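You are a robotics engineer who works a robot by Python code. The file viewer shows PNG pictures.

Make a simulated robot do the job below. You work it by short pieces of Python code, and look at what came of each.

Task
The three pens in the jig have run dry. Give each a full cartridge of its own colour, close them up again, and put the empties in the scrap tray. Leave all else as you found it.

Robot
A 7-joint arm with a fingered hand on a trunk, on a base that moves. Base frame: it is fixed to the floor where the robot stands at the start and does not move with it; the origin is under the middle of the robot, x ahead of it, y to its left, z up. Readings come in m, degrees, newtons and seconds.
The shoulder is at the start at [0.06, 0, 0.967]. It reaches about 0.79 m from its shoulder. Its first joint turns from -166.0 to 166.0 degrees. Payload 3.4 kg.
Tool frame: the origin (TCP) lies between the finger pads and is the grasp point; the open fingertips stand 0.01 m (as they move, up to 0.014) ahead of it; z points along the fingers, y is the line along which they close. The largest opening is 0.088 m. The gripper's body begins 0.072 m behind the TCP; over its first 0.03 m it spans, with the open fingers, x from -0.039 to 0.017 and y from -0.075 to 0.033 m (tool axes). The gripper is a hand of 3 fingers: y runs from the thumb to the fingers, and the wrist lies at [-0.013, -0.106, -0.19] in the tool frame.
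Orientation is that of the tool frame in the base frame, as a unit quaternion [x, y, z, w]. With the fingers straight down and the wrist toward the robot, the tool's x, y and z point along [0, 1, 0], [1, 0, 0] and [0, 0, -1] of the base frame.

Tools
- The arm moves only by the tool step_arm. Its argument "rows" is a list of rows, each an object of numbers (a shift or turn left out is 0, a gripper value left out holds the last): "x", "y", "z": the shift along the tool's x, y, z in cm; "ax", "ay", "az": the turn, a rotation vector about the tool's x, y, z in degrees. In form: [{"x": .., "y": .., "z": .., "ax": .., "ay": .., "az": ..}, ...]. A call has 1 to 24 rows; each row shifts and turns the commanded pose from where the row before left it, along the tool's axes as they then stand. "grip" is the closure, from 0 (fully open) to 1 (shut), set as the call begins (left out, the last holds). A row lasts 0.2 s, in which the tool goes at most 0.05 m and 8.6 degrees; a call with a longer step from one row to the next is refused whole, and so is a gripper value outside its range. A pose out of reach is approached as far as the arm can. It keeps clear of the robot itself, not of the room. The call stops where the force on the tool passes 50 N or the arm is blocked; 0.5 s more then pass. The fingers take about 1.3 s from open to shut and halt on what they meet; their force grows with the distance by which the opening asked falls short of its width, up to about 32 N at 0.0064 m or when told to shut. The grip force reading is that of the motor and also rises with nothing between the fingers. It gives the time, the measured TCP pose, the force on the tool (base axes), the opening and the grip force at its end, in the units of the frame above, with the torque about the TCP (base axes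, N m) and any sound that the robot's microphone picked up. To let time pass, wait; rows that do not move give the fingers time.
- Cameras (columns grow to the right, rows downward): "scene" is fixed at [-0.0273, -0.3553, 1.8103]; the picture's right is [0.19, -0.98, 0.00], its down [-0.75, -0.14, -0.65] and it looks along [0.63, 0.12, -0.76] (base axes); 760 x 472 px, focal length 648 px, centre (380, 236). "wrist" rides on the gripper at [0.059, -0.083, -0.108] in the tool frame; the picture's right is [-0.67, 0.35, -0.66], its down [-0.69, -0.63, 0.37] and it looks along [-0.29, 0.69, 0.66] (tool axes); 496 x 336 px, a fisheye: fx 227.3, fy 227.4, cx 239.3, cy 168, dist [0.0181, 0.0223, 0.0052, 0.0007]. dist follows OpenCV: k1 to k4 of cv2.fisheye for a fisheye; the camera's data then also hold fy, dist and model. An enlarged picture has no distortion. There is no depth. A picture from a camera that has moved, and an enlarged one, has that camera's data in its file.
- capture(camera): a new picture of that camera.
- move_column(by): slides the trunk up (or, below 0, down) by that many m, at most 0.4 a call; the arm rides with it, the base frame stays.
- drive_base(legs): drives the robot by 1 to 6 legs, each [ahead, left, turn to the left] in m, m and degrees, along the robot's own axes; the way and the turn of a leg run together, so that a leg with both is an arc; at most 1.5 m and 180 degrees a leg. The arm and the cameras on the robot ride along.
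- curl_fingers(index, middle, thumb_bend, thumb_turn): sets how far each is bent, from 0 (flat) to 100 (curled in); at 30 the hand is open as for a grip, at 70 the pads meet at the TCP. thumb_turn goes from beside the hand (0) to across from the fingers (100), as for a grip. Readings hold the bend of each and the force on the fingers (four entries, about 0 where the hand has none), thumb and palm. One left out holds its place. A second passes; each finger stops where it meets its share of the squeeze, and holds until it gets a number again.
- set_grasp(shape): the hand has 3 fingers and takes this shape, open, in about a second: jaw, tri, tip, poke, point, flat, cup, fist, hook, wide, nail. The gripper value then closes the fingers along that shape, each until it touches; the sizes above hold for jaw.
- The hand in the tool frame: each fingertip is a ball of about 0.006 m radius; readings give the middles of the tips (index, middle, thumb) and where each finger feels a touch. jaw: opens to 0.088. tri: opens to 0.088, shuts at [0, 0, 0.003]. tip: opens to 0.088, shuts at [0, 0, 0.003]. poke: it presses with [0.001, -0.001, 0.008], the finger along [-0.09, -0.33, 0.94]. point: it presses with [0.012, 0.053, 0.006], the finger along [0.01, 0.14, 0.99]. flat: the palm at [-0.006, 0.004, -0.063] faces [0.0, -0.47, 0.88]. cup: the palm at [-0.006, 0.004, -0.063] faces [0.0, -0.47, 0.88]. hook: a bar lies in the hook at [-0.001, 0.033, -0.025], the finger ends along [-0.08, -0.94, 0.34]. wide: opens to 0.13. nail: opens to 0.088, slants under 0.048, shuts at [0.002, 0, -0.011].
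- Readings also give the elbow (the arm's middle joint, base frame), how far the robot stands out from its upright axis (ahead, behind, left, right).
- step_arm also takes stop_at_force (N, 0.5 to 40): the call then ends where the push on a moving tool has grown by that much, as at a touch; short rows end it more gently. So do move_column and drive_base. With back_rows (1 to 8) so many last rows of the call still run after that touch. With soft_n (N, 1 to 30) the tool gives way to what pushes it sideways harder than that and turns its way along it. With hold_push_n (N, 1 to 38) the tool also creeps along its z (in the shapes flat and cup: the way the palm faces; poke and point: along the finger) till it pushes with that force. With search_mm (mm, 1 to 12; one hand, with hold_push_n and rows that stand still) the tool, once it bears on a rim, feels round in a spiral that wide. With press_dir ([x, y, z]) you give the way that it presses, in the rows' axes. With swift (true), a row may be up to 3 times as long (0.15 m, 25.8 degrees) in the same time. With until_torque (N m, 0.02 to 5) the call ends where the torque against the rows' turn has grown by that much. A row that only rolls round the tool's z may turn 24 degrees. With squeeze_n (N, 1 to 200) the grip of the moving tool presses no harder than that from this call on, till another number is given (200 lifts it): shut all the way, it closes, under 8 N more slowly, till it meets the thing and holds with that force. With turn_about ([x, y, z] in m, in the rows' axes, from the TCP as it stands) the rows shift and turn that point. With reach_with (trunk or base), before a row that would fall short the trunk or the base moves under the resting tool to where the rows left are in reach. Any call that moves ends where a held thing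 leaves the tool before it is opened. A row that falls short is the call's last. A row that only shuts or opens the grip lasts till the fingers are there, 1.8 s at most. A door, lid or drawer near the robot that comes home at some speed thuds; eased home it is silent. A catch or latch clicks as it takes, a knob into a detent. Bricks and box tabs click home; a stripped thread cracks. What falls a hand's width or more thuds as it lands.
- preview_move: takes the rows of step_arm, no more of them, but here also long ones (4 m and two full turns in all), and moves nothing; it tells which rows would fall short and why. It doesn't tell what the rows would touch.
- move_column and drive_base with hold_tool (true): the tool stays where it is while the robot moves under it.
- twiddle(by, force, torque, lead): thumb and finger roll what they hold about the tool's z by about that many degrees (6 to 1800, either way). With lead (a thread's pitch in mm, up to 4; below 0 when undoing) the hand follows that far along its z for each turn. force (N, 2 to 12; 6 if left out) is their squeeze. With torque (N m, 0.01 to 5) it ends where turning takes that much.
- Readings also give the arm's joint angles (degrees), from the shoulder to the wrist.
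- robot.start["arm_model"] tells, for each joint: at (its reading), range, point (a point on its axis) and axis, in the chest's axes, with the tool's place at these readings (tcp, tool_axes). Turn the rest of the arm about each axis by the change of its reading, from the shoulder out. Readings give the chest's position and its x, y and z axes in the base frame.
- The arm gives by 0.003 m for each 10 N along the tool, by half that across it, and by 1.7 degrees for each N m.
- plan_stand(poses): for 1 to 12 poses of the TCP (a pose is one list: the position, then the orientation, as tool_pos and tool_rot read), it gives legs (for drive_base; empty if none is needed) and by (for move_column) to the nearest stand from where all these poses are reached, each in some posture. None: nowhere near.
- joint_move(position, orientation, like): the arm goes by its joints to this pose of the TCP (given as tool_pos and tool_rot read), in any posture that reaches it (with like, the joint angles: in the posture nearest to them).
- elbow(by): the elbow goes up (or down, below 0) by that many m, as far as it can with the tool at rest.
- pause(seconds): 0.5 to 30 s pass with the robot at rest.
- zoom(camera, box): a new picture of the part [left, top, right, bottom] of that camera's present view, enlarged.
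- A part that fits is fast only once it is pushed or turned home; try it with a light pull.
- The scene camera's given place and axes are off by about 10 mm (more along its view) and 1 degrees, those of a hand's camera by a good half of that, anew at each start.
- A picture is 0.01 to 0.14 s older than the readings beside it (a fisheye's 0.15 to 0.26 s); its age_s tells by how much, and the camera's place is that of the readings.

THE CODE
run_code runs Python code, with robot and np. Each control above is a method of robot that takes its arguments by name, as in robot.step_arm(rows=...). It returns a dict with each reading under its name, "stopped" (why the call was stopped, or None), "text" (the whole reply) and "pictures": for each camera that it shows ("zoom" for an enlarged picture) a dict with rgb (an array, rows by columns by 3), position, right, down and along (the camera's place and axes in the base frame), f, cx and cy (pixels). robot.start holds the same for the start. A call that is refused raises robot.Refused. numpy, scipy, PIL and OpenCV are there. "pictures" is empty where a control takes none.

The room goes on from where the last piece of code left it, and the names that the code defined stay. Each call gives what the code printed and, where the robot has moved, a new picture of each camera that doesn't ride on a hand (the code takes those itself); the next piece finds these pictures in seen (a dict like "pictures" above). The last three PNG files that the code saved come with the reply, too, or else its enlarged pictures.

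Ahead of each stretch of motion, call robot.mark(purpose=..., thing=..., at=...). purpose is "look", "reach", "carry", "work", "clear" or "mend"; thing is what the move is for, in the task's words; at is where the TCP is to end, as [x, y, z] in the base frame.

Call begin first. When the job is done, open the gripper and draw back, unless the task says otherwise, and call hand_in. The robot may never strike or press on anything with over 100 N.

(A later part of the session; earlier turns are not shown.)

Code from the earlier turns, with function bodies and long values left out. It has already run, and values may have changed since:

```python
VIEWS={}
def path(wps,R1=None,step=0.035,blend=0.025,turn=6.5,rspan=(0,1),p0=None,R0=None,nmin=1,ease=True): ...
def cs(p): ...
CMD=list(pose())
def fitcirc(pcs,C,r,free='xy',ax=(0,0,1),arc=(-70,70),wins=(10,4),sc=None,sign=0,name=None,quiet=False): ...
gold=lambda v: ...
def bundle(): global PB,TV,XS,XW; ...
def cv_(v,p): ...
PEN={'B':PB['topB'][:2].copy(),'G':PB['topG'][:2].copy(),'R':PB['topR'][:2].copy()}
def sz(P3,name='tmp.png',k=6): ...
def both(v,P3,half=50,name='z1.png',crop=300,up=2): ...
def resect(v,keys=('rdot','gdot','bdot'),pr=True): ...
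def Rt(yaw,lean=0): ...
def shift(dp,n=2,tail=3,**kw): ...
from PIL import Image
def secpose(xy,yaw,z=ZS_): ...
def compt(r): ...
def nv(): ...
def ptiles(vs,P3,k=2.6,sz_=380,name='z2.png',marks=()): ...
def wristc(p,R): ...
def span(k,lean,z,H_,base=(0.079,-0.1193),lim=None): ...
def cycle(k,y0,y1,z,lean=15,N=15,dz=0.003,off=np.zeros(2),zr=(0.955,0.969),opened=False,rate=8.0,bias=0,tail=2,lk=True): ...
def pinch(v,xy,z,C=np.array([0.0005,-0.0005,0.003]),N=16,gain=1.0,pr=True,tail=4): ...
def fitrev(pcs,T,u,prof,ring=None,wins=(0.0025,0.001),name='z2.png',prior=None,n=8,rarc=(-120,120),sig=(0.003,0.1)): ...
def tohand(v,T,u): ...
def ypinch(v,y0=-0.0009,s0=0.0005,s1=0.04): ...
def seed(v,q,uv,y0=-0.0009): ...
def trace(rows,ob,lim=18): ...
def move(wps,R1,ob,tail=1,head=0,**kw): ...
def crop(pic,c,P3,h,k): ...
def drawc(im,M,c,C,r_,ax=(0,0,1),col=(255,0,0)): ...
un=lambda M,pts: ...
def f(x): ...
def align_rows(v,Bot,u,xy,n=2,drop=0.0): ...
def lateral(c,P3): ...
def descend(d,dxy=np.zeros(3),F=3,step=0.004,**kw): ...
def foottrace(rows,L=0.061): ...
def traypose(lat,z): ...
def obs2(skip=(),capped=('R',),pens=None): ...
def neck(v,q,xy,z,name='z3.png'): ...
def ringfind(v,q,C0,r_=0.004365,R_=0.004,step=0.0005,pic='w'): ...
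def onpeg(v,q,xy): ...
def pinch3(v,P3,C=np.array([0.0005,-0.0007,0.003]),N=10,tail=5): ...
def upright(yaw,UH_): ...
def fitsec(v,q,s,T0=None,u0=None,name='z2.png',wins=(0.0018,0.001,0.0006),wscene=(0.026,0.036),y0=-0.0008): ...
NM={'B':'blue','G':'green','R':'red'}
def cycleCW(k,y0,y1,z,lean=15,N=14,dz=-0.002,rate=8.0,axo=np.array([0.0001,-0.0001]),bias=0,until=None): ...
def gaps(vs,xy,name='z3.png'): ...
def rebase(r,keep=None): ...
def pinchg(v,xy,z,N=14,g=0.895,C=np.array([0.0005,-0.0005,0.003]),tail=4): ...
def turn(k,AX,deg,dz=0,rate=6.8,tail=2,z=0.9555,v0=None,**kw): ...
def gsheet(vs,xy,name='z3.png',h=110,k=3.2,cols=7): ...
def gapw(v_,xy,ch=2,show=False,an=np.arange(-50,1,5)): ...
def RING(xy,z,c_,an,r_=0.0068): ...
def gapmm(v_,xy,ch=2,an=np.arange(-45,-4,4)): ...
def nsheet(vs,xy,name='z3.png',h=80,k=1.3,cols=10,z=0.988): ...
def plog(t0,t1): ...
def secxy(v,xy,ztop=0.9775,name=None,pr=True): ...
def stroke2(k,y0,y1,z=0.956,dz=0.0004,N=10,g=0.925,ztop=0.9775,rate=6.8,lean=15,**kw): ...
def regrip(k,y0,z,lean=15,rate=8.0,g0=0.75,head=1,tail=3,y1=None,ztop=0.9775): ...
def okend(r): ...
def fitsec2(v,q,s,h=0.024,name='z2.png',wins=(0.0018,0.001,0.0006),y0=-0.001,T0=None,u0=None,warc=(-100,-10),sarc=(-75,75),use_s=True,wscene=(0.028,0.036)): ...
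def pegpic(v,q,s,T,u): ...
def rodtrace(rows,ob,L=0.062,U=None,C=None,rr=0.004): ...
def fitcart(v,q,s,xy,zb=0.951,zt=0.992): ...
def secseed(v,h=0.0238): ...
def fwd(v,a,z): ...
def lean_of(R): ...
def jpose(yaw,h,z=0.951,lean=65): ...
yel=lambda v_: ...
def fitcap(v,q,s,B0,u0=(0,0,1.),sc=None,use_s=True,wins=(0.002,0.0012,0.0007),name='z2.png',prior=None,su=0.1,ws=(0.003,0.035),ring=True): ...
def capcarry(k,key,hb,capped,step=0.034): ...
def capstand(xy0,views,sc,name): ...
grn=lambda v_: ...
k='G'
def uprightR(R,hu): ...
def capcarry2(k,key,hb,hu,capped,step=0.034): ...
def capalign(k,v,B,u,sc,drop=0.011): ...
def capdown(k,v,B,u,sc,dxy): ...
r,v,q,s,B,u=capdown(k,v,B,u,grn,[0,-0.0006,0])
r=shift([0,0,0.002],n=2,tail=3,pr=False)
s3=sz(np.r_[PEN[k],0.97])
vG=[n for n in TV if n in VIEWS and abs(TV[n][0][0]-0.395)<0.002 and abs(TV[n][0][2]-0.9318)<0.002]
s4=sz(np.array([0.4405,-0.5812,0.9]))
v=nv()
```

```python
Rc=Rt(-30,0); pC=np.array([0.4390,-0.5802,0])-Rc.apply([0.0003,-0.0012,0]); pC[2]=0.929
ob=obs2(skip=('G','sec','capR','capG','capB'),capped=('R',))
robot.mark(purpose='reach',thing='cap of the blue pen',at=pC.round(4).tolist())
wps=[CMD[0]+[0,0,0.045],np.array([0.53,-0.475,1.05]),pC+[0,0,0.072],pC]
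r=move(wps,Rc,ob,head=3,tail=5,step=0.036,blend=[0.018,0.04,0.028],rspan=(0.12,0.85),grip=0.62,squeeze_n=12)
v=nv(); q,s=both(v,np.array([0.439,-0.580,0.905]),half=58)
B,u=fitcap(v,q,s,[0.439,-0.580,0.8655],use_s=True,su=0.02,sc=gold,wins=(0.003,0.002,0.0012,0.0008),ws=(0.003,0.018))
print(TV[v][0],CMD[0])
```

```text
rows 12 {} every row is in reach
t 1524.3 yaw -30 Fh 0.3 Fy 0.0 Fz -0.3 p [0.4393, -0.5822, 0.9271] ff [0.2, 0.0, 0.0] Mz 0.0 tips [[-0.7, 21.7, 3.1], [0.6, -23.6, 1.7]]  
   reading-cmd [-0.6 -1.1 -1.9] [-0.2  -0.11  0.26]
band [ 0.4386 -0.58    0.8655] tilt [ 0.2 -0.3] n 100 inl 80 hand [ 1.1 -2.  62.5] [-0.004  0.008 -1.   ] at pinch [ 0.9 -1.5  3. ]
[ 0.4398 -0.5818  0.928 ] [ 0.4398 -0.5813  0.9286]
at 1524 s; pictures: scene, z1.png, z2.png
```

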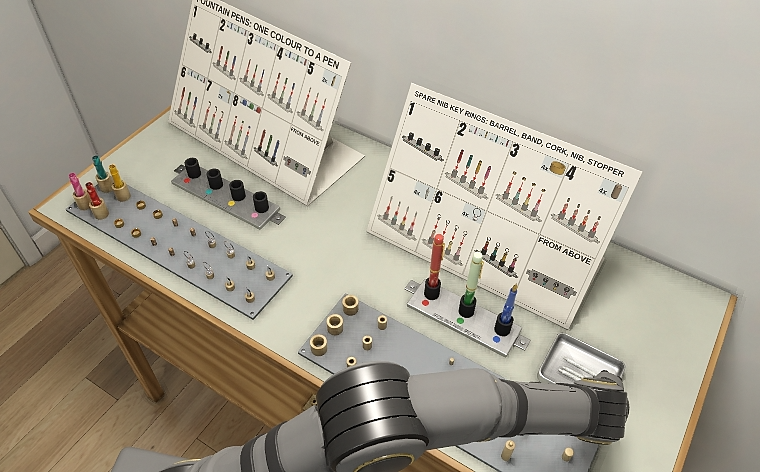

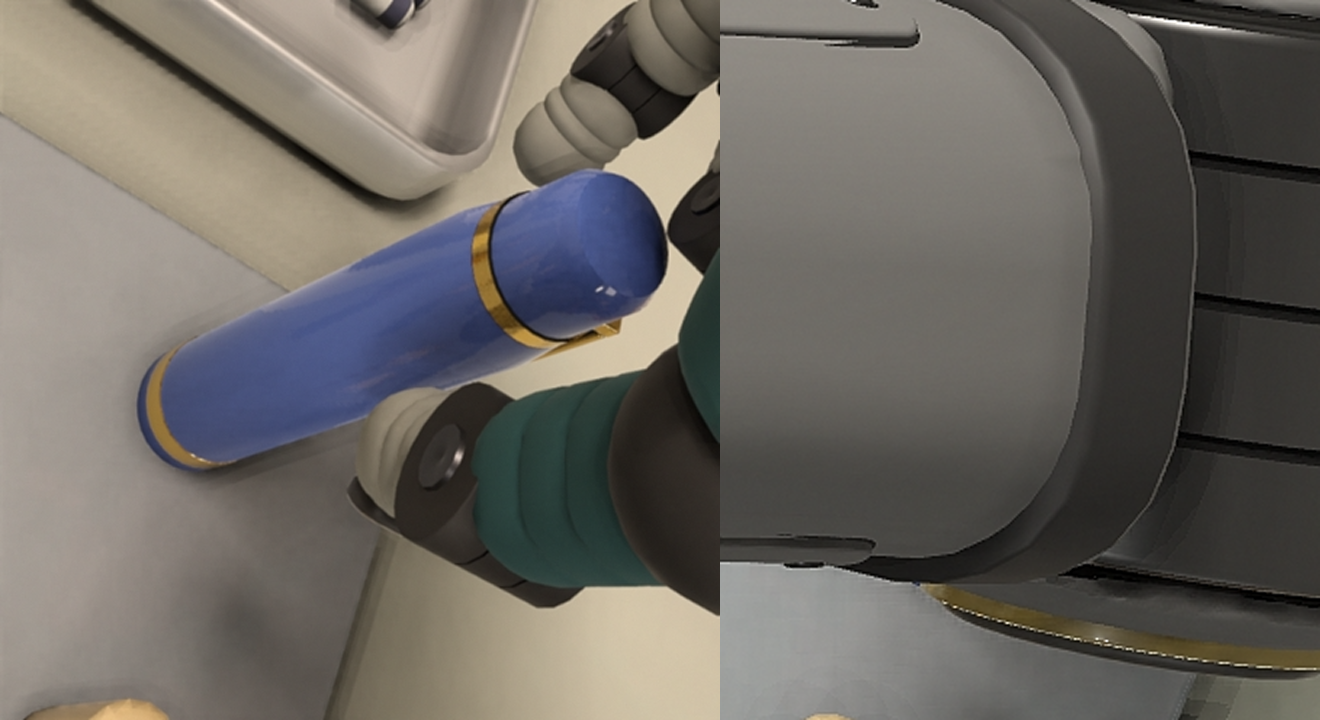

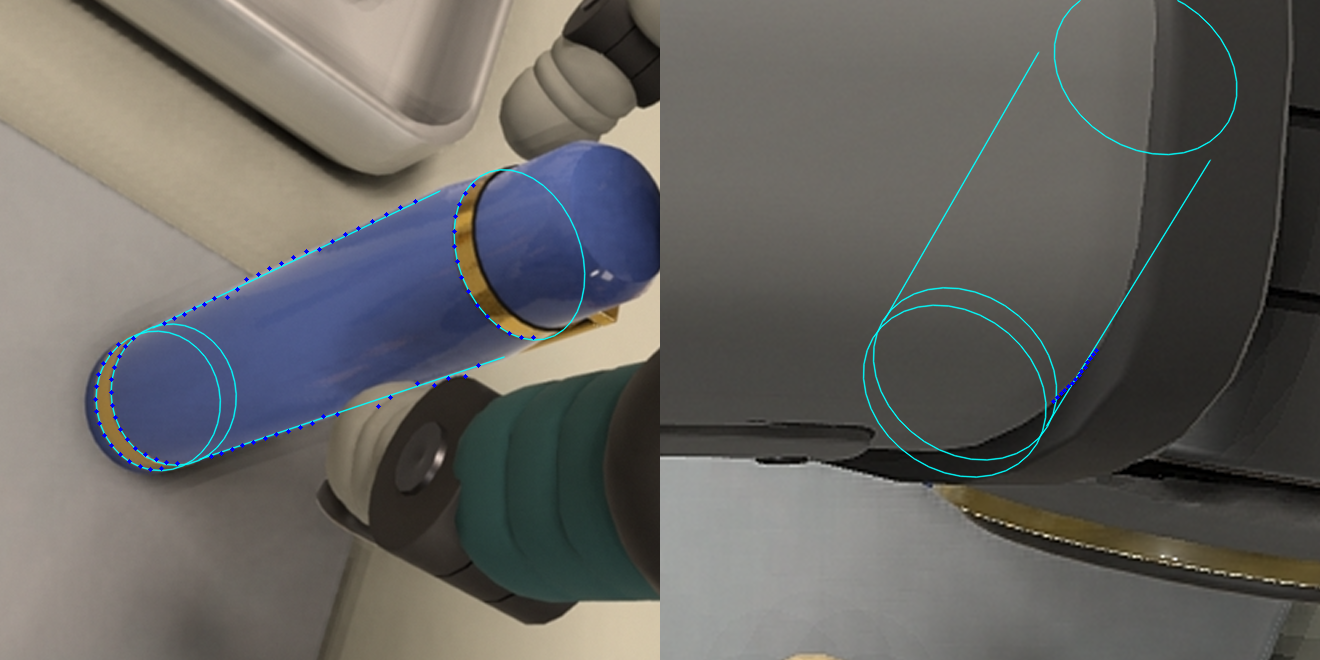

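```python
B,u=fitcap(v,q,None,B,u,use_s=False,su=0.02,sc=gold,wins=(0.0015,0.0008,0.0006),prior=lambda a,ax:[(a[2]-0.8655)/0.0003]*4,name='z3.png')
hb,hu=tohand(v,B,u); c0=hb-hu*(hb[2]-0.003)/hu[2]
lag=CMD[1].inv().apply(TV[v][0]-CMD[0]); dx=float(np.clip(c0[0]-0.0002+0.5*lag[0],-0.002,0.002)); print('dx',dx)
d=CMD[1].apply([dx,0,0])
robot.mark(purpose='reach',thing='cap of the blue pen',at=(CMD[0]+d).round(4).tolist())
r=shift(d,n=1,tail=8,pr=False,grip=1.0,squeeze_n=12); print(compt(r),r.get('mean force'),r['finger_gap'])
v=nv(); q,s=both(v,np.array([0.439,-0.580,0.905]),half=58)
B,u=fitcap(v,q,None,B,u,use_s=False,su=0.03,sc=gold,wins=(0.003,0.0015,0.0008,0.0006),prior=lambda a,ax:[(a[2]-0.8655)/0.0003]*4)
print(TV[v][0],CMD[0])
```

```text
band [ 0.4386 -0.58    0.8655] tilt [ 0.3 -0.3] n 85 inl 71 hand [ 1.1 -2.  62.5] [-0.004  0.008 -1.   ] at pinch [ 0.9 -1.6  3. ]
dx 0.00046593432691827076
t 1527.3 yaw -30 Fh -0.1 Fy 0.1 Fz 0.2 p [0.4406, -0.5815, 0.929] ff [4.9, 0.0, 4.9] Mz 0.05 tips [[-0.3, 10.0, 3.0], [0.3, -15.5, 1.9]]   [0.03, -0.13, 0.21] 0.0137
band [ 0.4383 -0.5799  0.8655] tilt [ 2.1 -0.3] n 78 inl 68 hand [ 0.6 -2.7 63.1] [ 0.012  0.035 -0.999] at pinch [ 1.3 -0.6  3. ]
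[ 0.4404 -0.5816  0.9286] [ 0.44   -0.5809  0.9286]
at 1527 s; pictures: scene, z3.png, z1.png, z2.png
```

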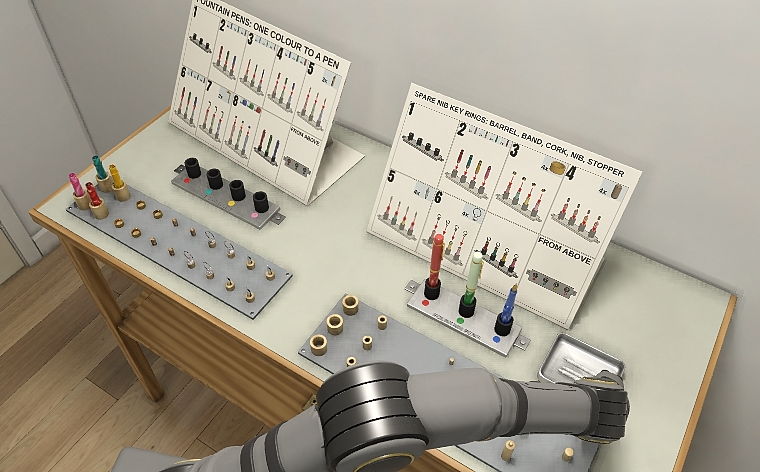

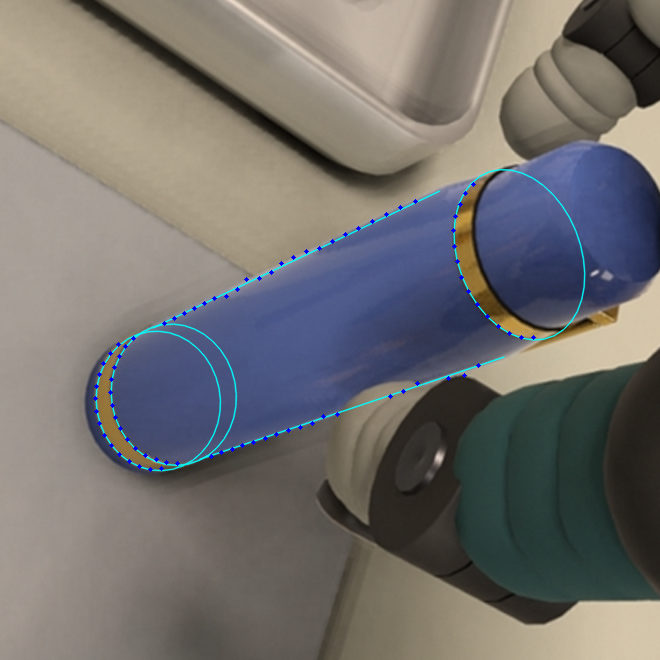

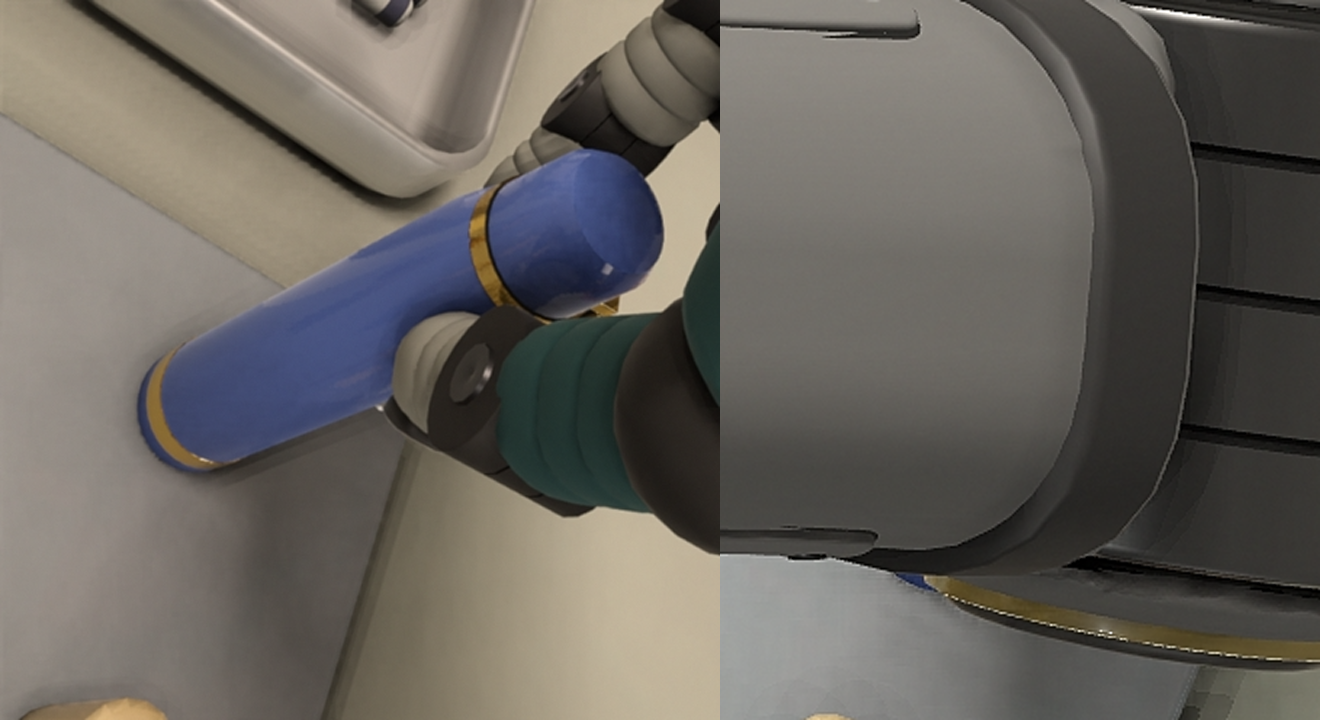

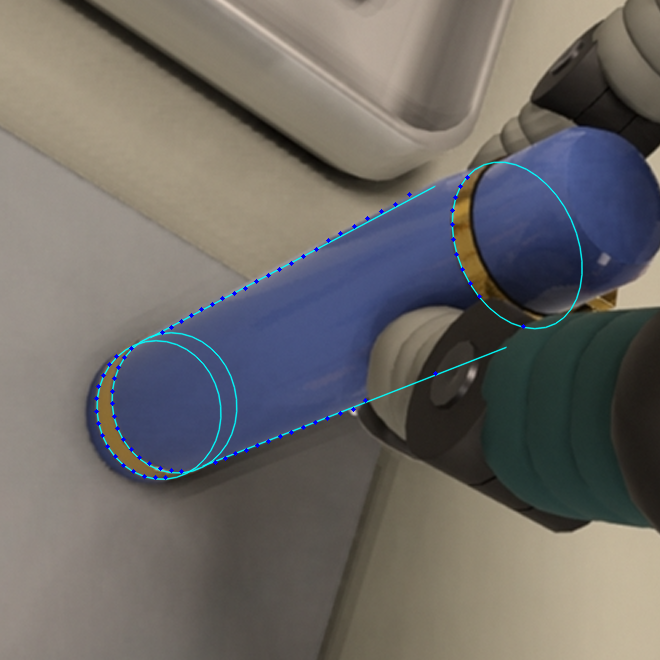

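```python
k='B'; hb,hu=tohand(v,B,u)
pH,R1,wps,ob=capcarry2(k,('capR','capG','capB'),hb+[0.0012,-0.0005,0],hu,('R','G'))
robot.mark(purpose='carry',thing='cap of the blue pen',at=pH.round(4).tolist())
r=move(wps,R1,ob,head=1,tail=6,step=0.032,blend=[0.03,0.03,0.012],rspan=(0.15,0.85))
v=nv(); q,s=both(v,np.r_[PEN[k],1.035],half=62); resect(v)
p_,R_=TV[v]; B,u=fitcap(v,q,s,p_+R_.apply(hb),R_.apply(hu),sc=gold,wins=(0.003,0.002,0.0012,0.0008))
print(TV[v][0],CMD[0],'mouth',B-u*0.007-np.r_[PEN[k],1.001])
```

```text
11 {} {'B': 4}
rows 11 {} every row is in reach
t 1531.0 yaw -30 Fh -0.1 Fy -0.2 Fz -0.3 p [0.6005, -0.4541, 1.0811] ff [4.7, 0.0, 4.8] Mz -0.02 tips [[-0.3, 10.0, 3.0], [0.3, -15.5, 1.9]]  
   reading-cmd [ 0.4 -1.   0.5] [0.31 0.22 0.26]
resect ['rdot', 'gdot', 'bdot'] [1.31, 1.31, 1.3] [ 0.6008 -0.4531  1.0806] [ 0.4  0.7 -0. ] [ 0.03 -0.02 -0.01] res [ 0.1 -0.  -0.5 -0.4 -0.1 -0.1]
band [ 0.5991 -0.4496  1.0197] tilt [ 1.3 -0.3] n 112 inl 89 hand [ 1.6 -4.2 60.9] [ 0.016  0.037 -0.999] at pinch [ 2.5 -2.1  3. ]
[ 0.6008 -0.4531  1.0806] [ 0.6002 -0.4533  1.0807] mouth [-0.0006  0.0007  0.0117]
at 1531 s; pictures: scene, z1.png, z2.png
```

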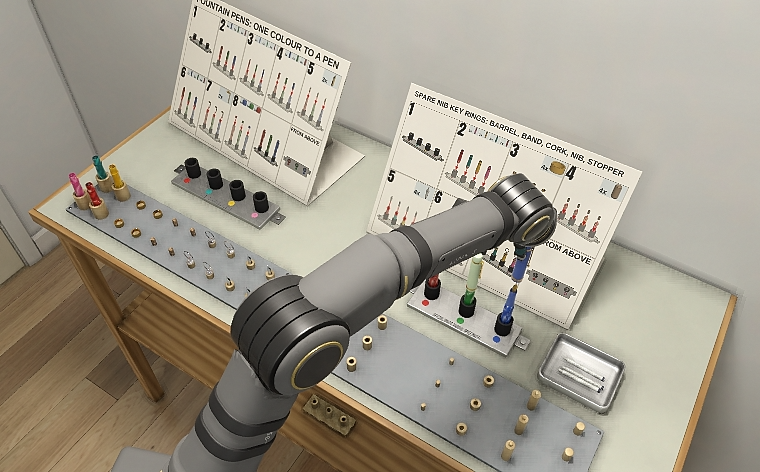

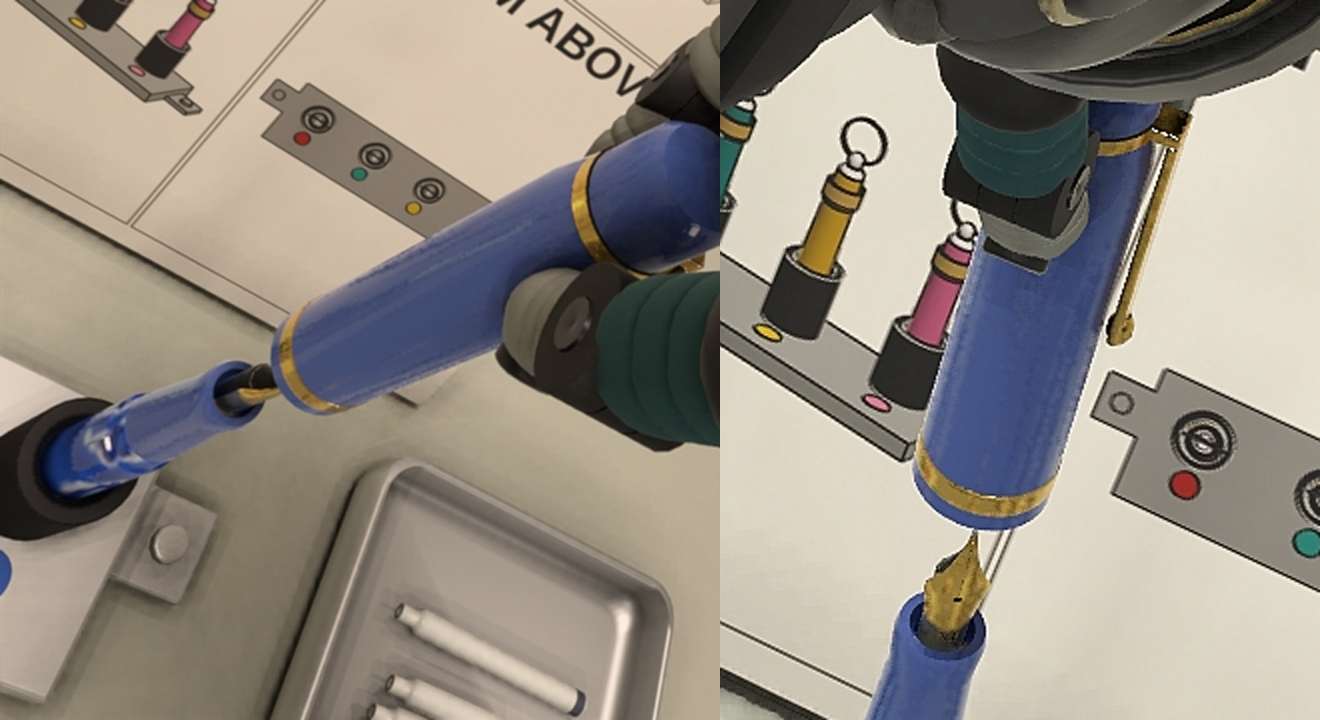

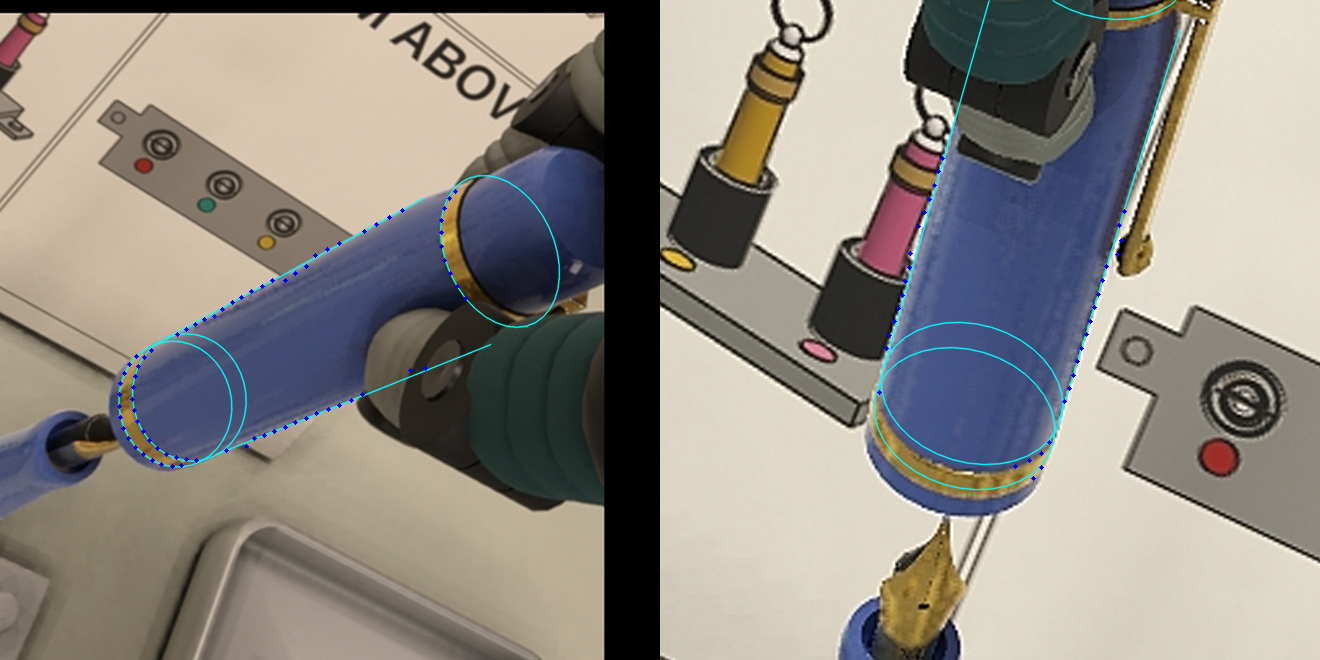

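```python
cq=cv_(v,q); dr=B-cq['position']; dr/=np.linalg.norm(dr)
B2,u2=fitcap(v,q,s,B+dr*0.0022,u,sc=gold,wins=(0.0015,0.0012,0.001))
print('mouth',B2-u2*0.007-np.r_[PEN[k],1.001])
# where does the scene camera see the blue section's top, and the wrist camera?
g_=lambda a:a.sum(1)
im,M=crop(s,cs(s),np.r_[PEN[k],0.985],330,4); drawc(im,M,cs(s),np.r_[PEN[k],0.9772],0.004365); drawc(im,M,cs(s),np.r_[PEN[k],0.9772],0.0061)
im2,M2=crop(q,cq,np.r_[PEN[k],0.975],330,5); drawc(im2,M2,cq,np.r_[PEN[k],0.9772],0.004365); drawc(im2,M2,cq,np.r_[PEN[k],0.9772],0.0061)
Image.fromarray(np.hstack([im2,im])).save('z3.png')
```

```text
band [ 0.599  -0.4496  1.0196] tilt [ 1.3 -0.3] n 122 inl 87 hand [ 1.6 -4.3 60.9] [ 0.016  0.038 -0.999] at pinch [ 2.5 -2.   3. ]
mouth [-0.0006  0.0007  0.0116]
at 1531 s; pictures: z2.png, z3.png
```

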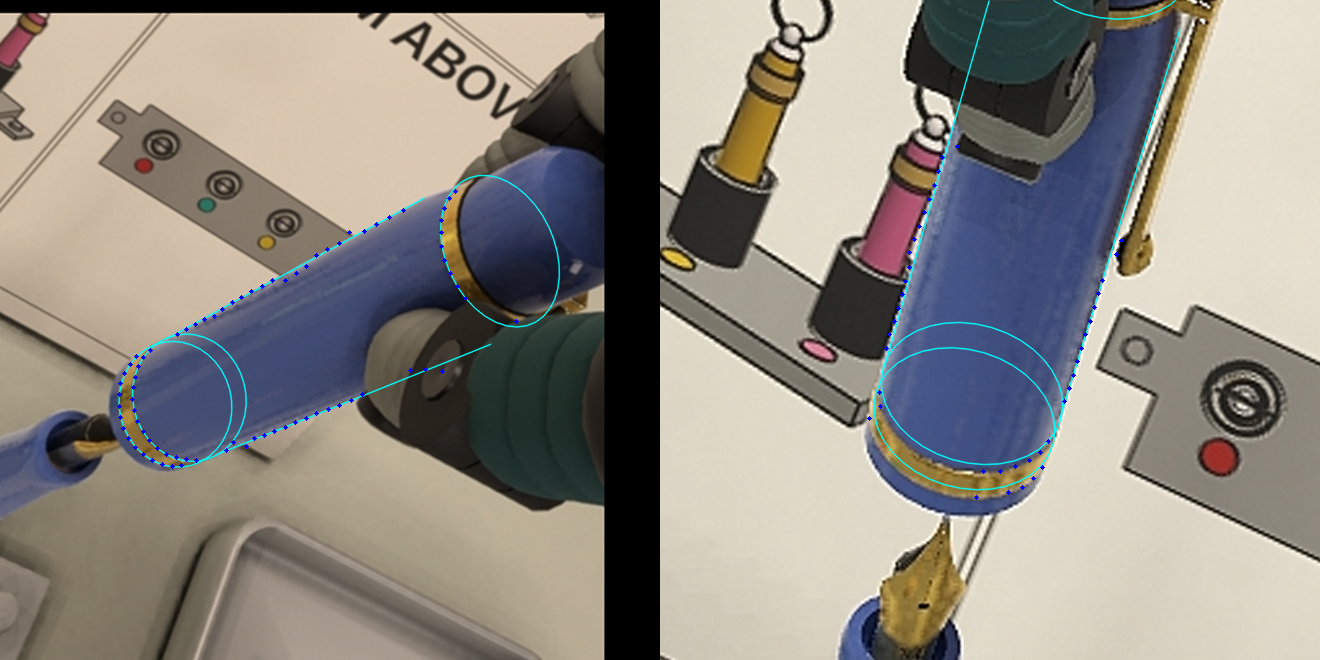

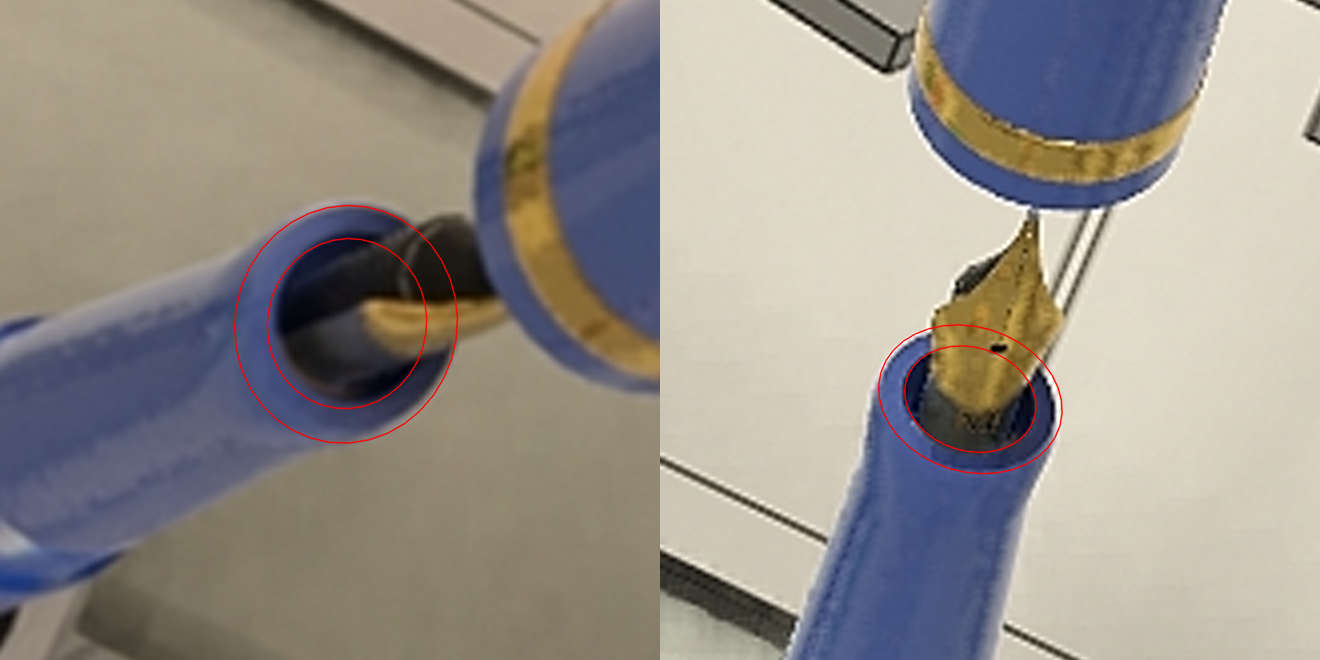

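```python
v,q,s,B,u=capalign(k,v,B2-[0.0005,0.0002,0],u2,gold,drop=0.012)
cq=cv_(v,q)
im,M=crop(s,cs(s),np.r_[PEN[k],0.985],330,4); drawc(im,M,cs(s),np.r_[PEN[k],0.9772],0.004365); drawc(im,M,cs(s),np.r_[PEN[k],B[2]],0.009)
im2,M2=crop(q,cq,np.r_[PEN[k],0.985],330,4); drawc(im2,M2,cq,np.r_[PEN[k],0.9772],0.004365); drawc(im2,M2,cq,np.r_[PEN[k],B[2]],0.009)
Image.fromarray(np.hstack([im2,im])).save('z3.png')
```

```text
t 1532.7 yaw -30 Fh -0.2 Fy 0.3 Fz -0.4 p [0.6012, -0.4529, 1.0688] ff [4.8, 0.1, 4.8] Mz -0.01 tips [[-0.3, 10.0, 3.0], [0.3, -15.5, 1.9]]  
   reading-cmd [1.1 0.4 0. ] [0.14 0.18 0.11]
resect ['rdot', 'gdot', 'bdot'] [1.33, 1.33, 1.33] [ 0.6015 -0.4534  1.0683] [ 0.8 -0.2 -0.2] [-0.01 -0.04 -0.03] res [ 0.7 -0.  -0.1 -0.2 -0.5 -0.3]
band [ 0.6012 -0.4505  1.0069] tilt [0.2 0. ] n 109 inl 92 hand [ 1.5 -4.1 61.3] [ 0.016  0.041 -0.999] at pinch [ 2.4 -1.7  3. ]
[ 0.6015 -0.4534  1.0683] [ 0.6003 -0.4532  1.0688] mouth [ 0.0016 -0.0003 -0.0011]
at 1533 s; pictures: scene, z1.png, z2.png, z3.png
```

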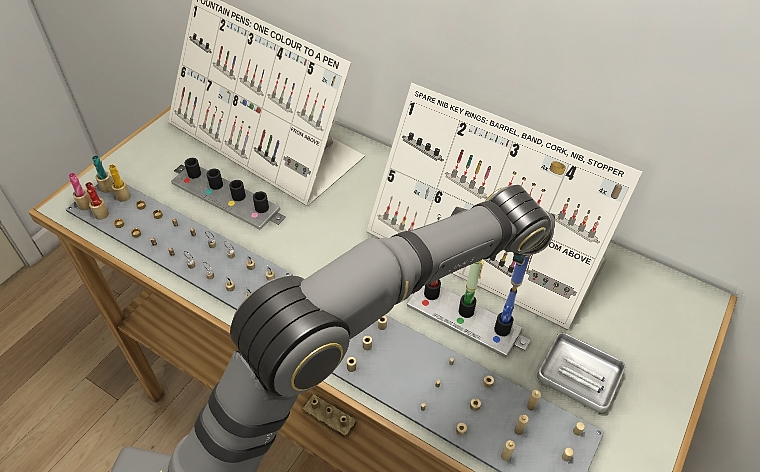

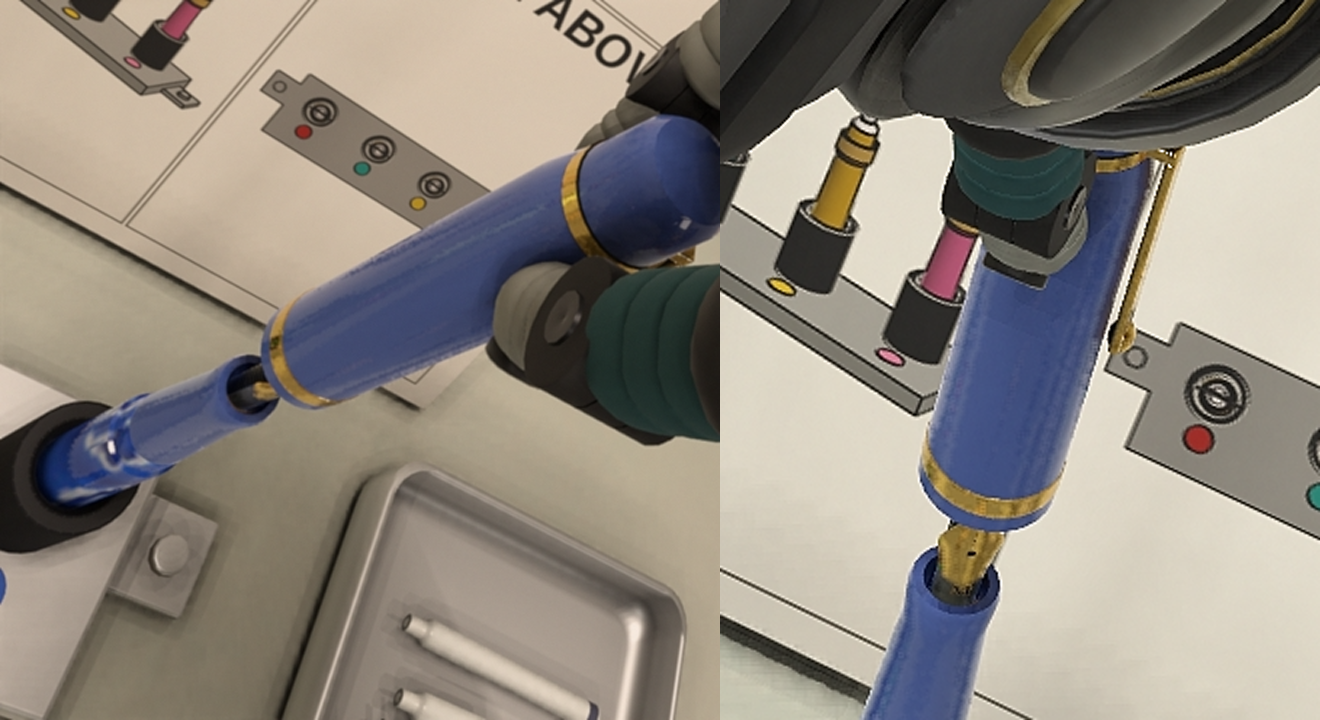

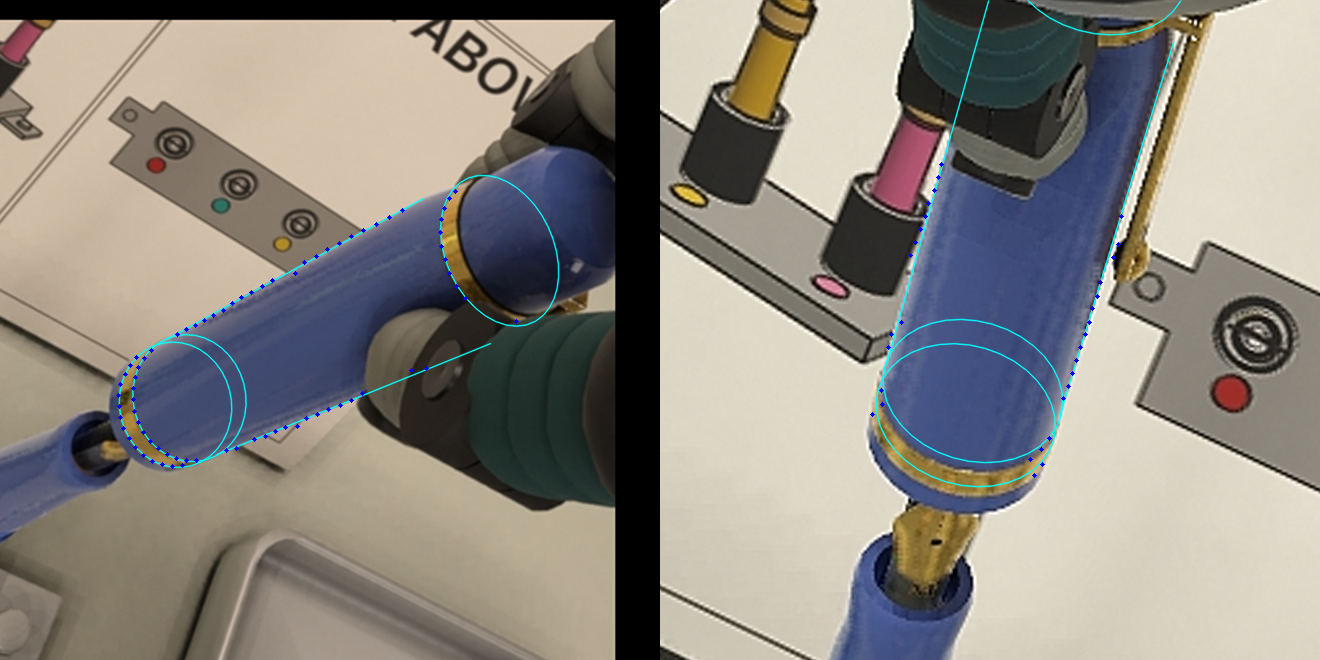

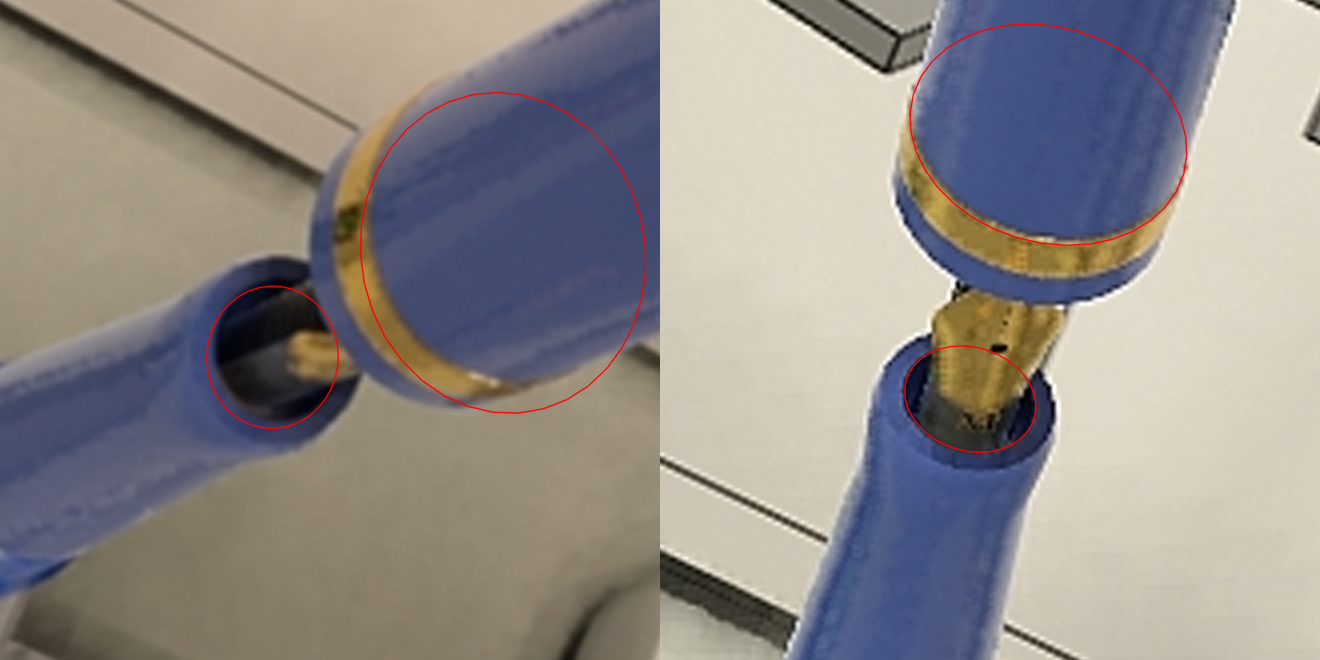

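```python
r,v,q,s,B,u=capdown(k,v,B,u,gold,[-0.0003,-0.0002,0])
```

```text
t 1536.2 yaw -30 Fh 0.7 Fy 0.0 Fz 2.4 p [0.5982, -0.4539, 1.0004] ff [6.2, 0.0, 6.4] Mz 0.0 tips [[0.7, 11.3, 4.1], [0.9, -14.8, 1.6]] snap 
resect ['rdot', 'gdot', 'bdot'] [1.32, 1.31, 1.32] [ 0.5998 -0.4538  1.0012] [ 0.1 -0.1  0.5] [ 0. -0.  0.] res [-0.3 -0.3 -0.1 -0.2  0.6  0.3]
band [ 0.5999 -0.4505  0.9405] tilt [-0.1 -0.4] n 136 inl 106 hand [ 2.1 -3.9 60.6] [ 0.008  0.04  -0.999] at pinch [ 2.6 -1.6  3. ]
[ 0.5998 -0.4538  1.0012] [ 0.6    -0.4534  0.9999]
at 1536 s; pictures: scene, z1.png, z2.png
```

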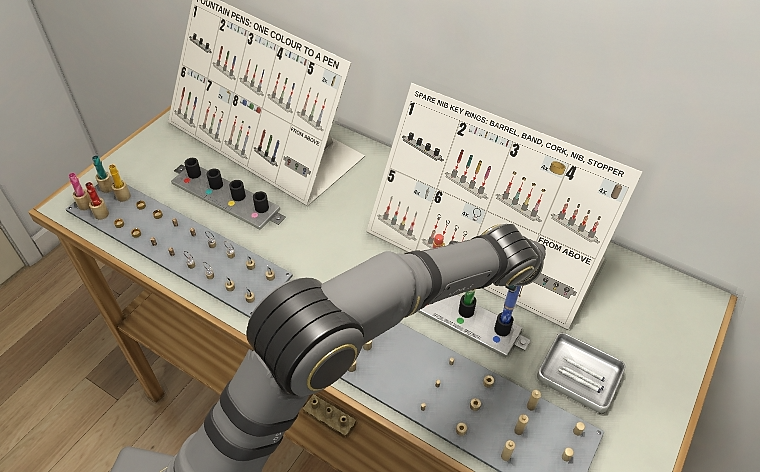

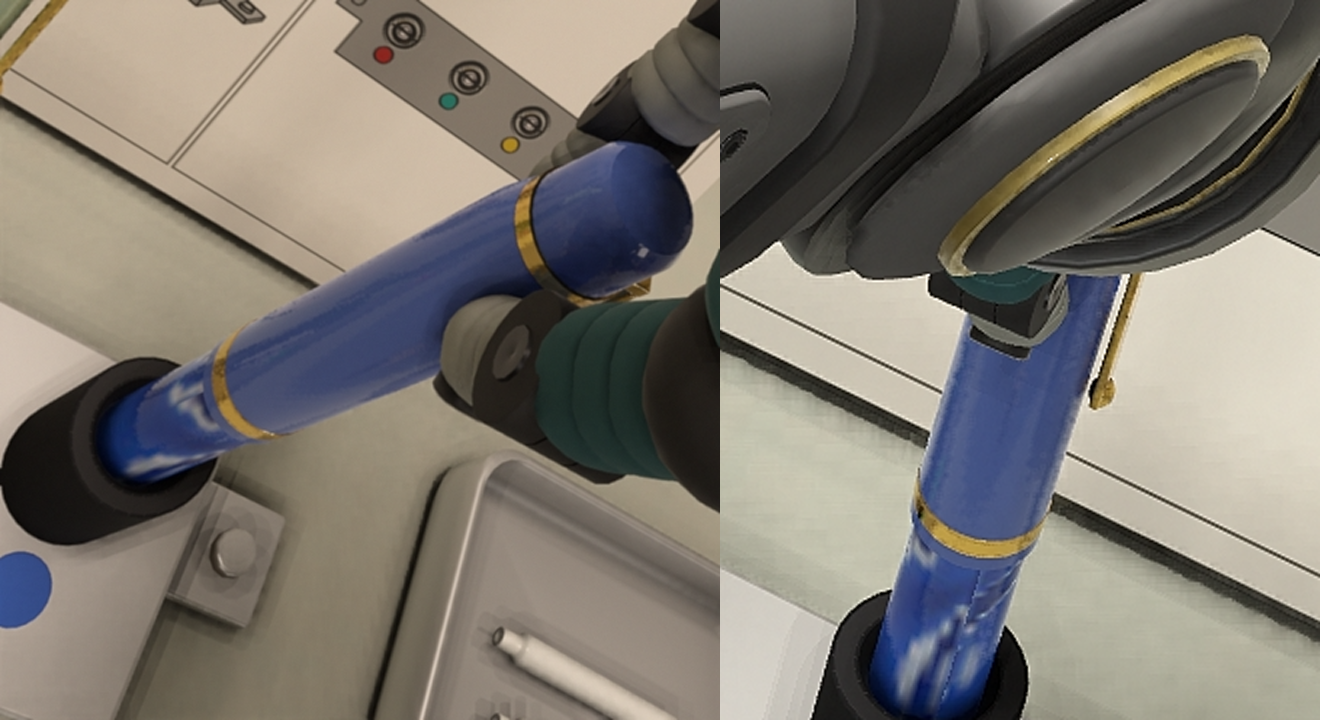

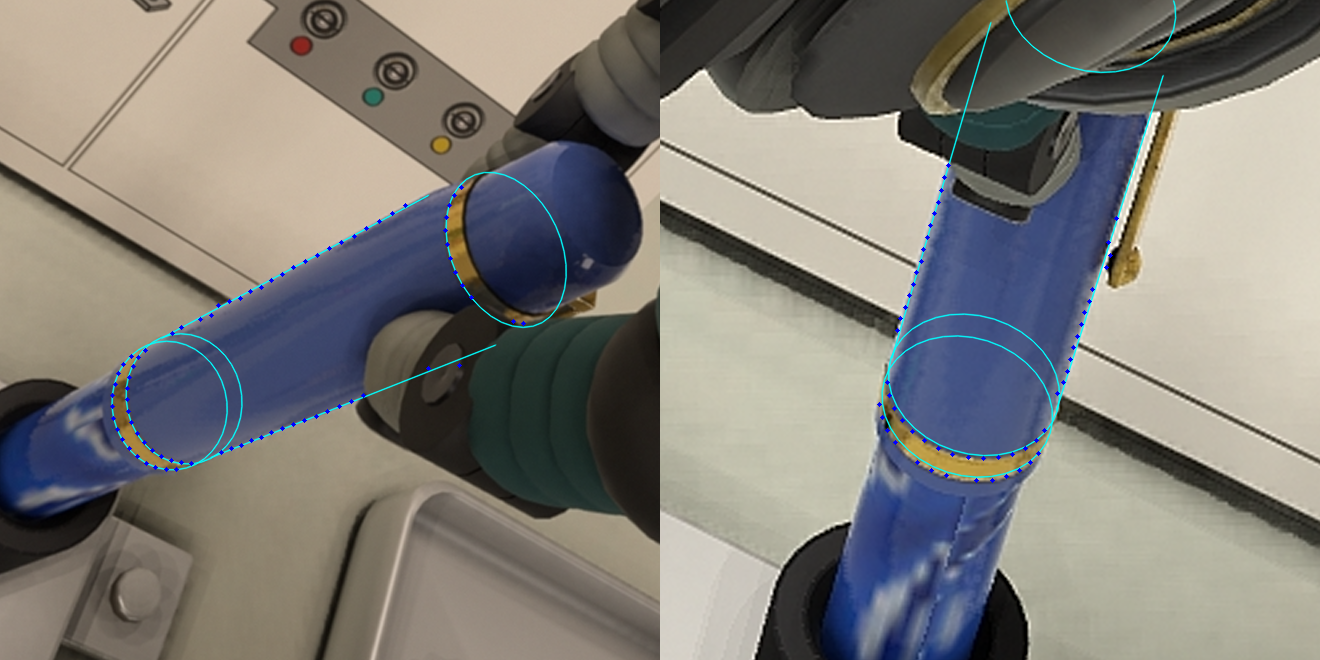

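```python
robot.mark(purpose='work',thing='cap of the blue pen',at=(CMD[0]+[0,0,0.0035]).round(4).tolist())
r=shift([0,0,0.0035],n=2,tail=3,pr=False); print(compt(r),r.get('mean force'))
s3=sz(np.r_[PEN[k],0.97]); Cb,_=fitcirc([(s3,cs(s3))],B,0.009,free='z',sc=gold,sign=1,wins=(6,3))
s5=VIEWS[v]['scene']; Cb0,_=fitcirc([(s5,cs(s5))],B,0.009,free='z',sc=gold,sign=1,wins=(6,3))
# way out: up, then back toward the robot, so that the scene camera sees all the work
ob=obs2(skip=('B','sec','capR','capG','capB'),capped=('R','G'))
for pE in ([0.40,-0.30,1.10],[0.33,-0.40,1.10],[0.30,-0.48,1.08]):
    rows=path([CMD[0]+[0,0,0.055],np.array(pE)],Rt(-30,0),p0=CMD[0],R0=CMD[1],step=0.036,blend=0.022)
    print(pE,len(rows),trace(rows,ob),robot.preview_move(rows=rows)['text'].split('\n')[0])
```

```text
t 1537.3 yaw -30 Fh -0.6 Fy -0.4 Fz -1.8 p [0.5998, -0.4544, 1.0031] ff [4.6, 0.0, 5.3] Mz 0.01 tips [[0.7, 11.3, 4.1], [0.0, -14.7, 1.2]]   [-0.64, -0.3, -1.76]
circle [ 0.5999 -0.4505  0.9399] dia mm 18.00 n 21 inl 11
circle [ 0.5999 -0.4505  0.9399] dia mm 18.00 n 21 inl 20
[0.4, -0.3, 1.1] 10 {} every row is in reach
[0.33, -0.4, 1.1] 11 {} every row is in reach
[0.3, -0.48, 1.08] 11 {} every row is in reach
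at 1537 s; pictures: scene, tmp.png
```

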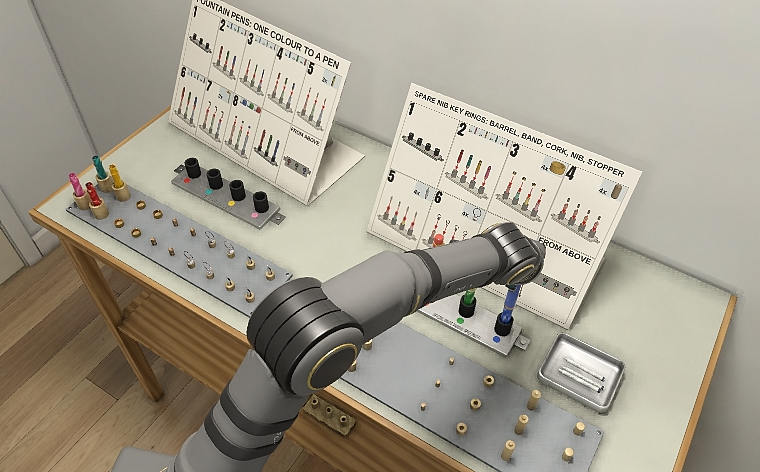

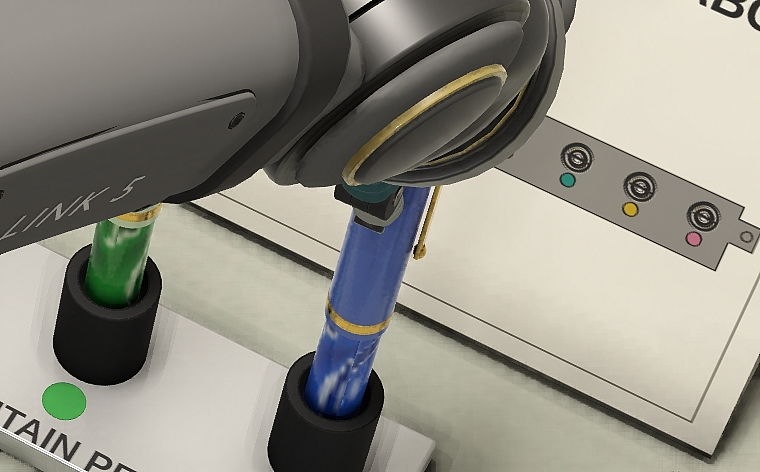

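```python
pE=np.array([0.31,-0.47,1.08])
robot.mark(purpose='clear',thing='the three pens',at=pE.tolist())
r=move([CMD[0]+[0,0,0.058],pE],Rt(-30,0),ob,head=3,tail=2,step=0.036,blend=0.022,grip=0.45)
sA=sz(np.r_[PEN['G'],0.95],'z1.png',k=4)
sB=sz(np.array([0.5436,-0.5861,0.86]),'z2.png',k=6)
st0=robot.start['pictures']['scene']['rgb']; now=robot.capture(camera='scene')['pictures']['scene']['rgb']
Image.fromarray(np.vstack([st0,now])).save('z3.png')
```

```text
rows 11 {} every row is in reach
t 1542.6 yaw -30 Fh 0.1 Fy -0.3 Fz 0.3 p [0.3113, -0.4672, 1.081] ff [0.0, 0.0, 0.1] Mz 0.0 tips [[0.3, 29.9, 4.2], [-0.5, -31.6, 3.0]]  
   reading-cmd [1.3 2.8 1. ] [-0.14 -0.21  0.  ]
at 1543 s; pictures: scene, z1.png, z2.png, z3.png
```

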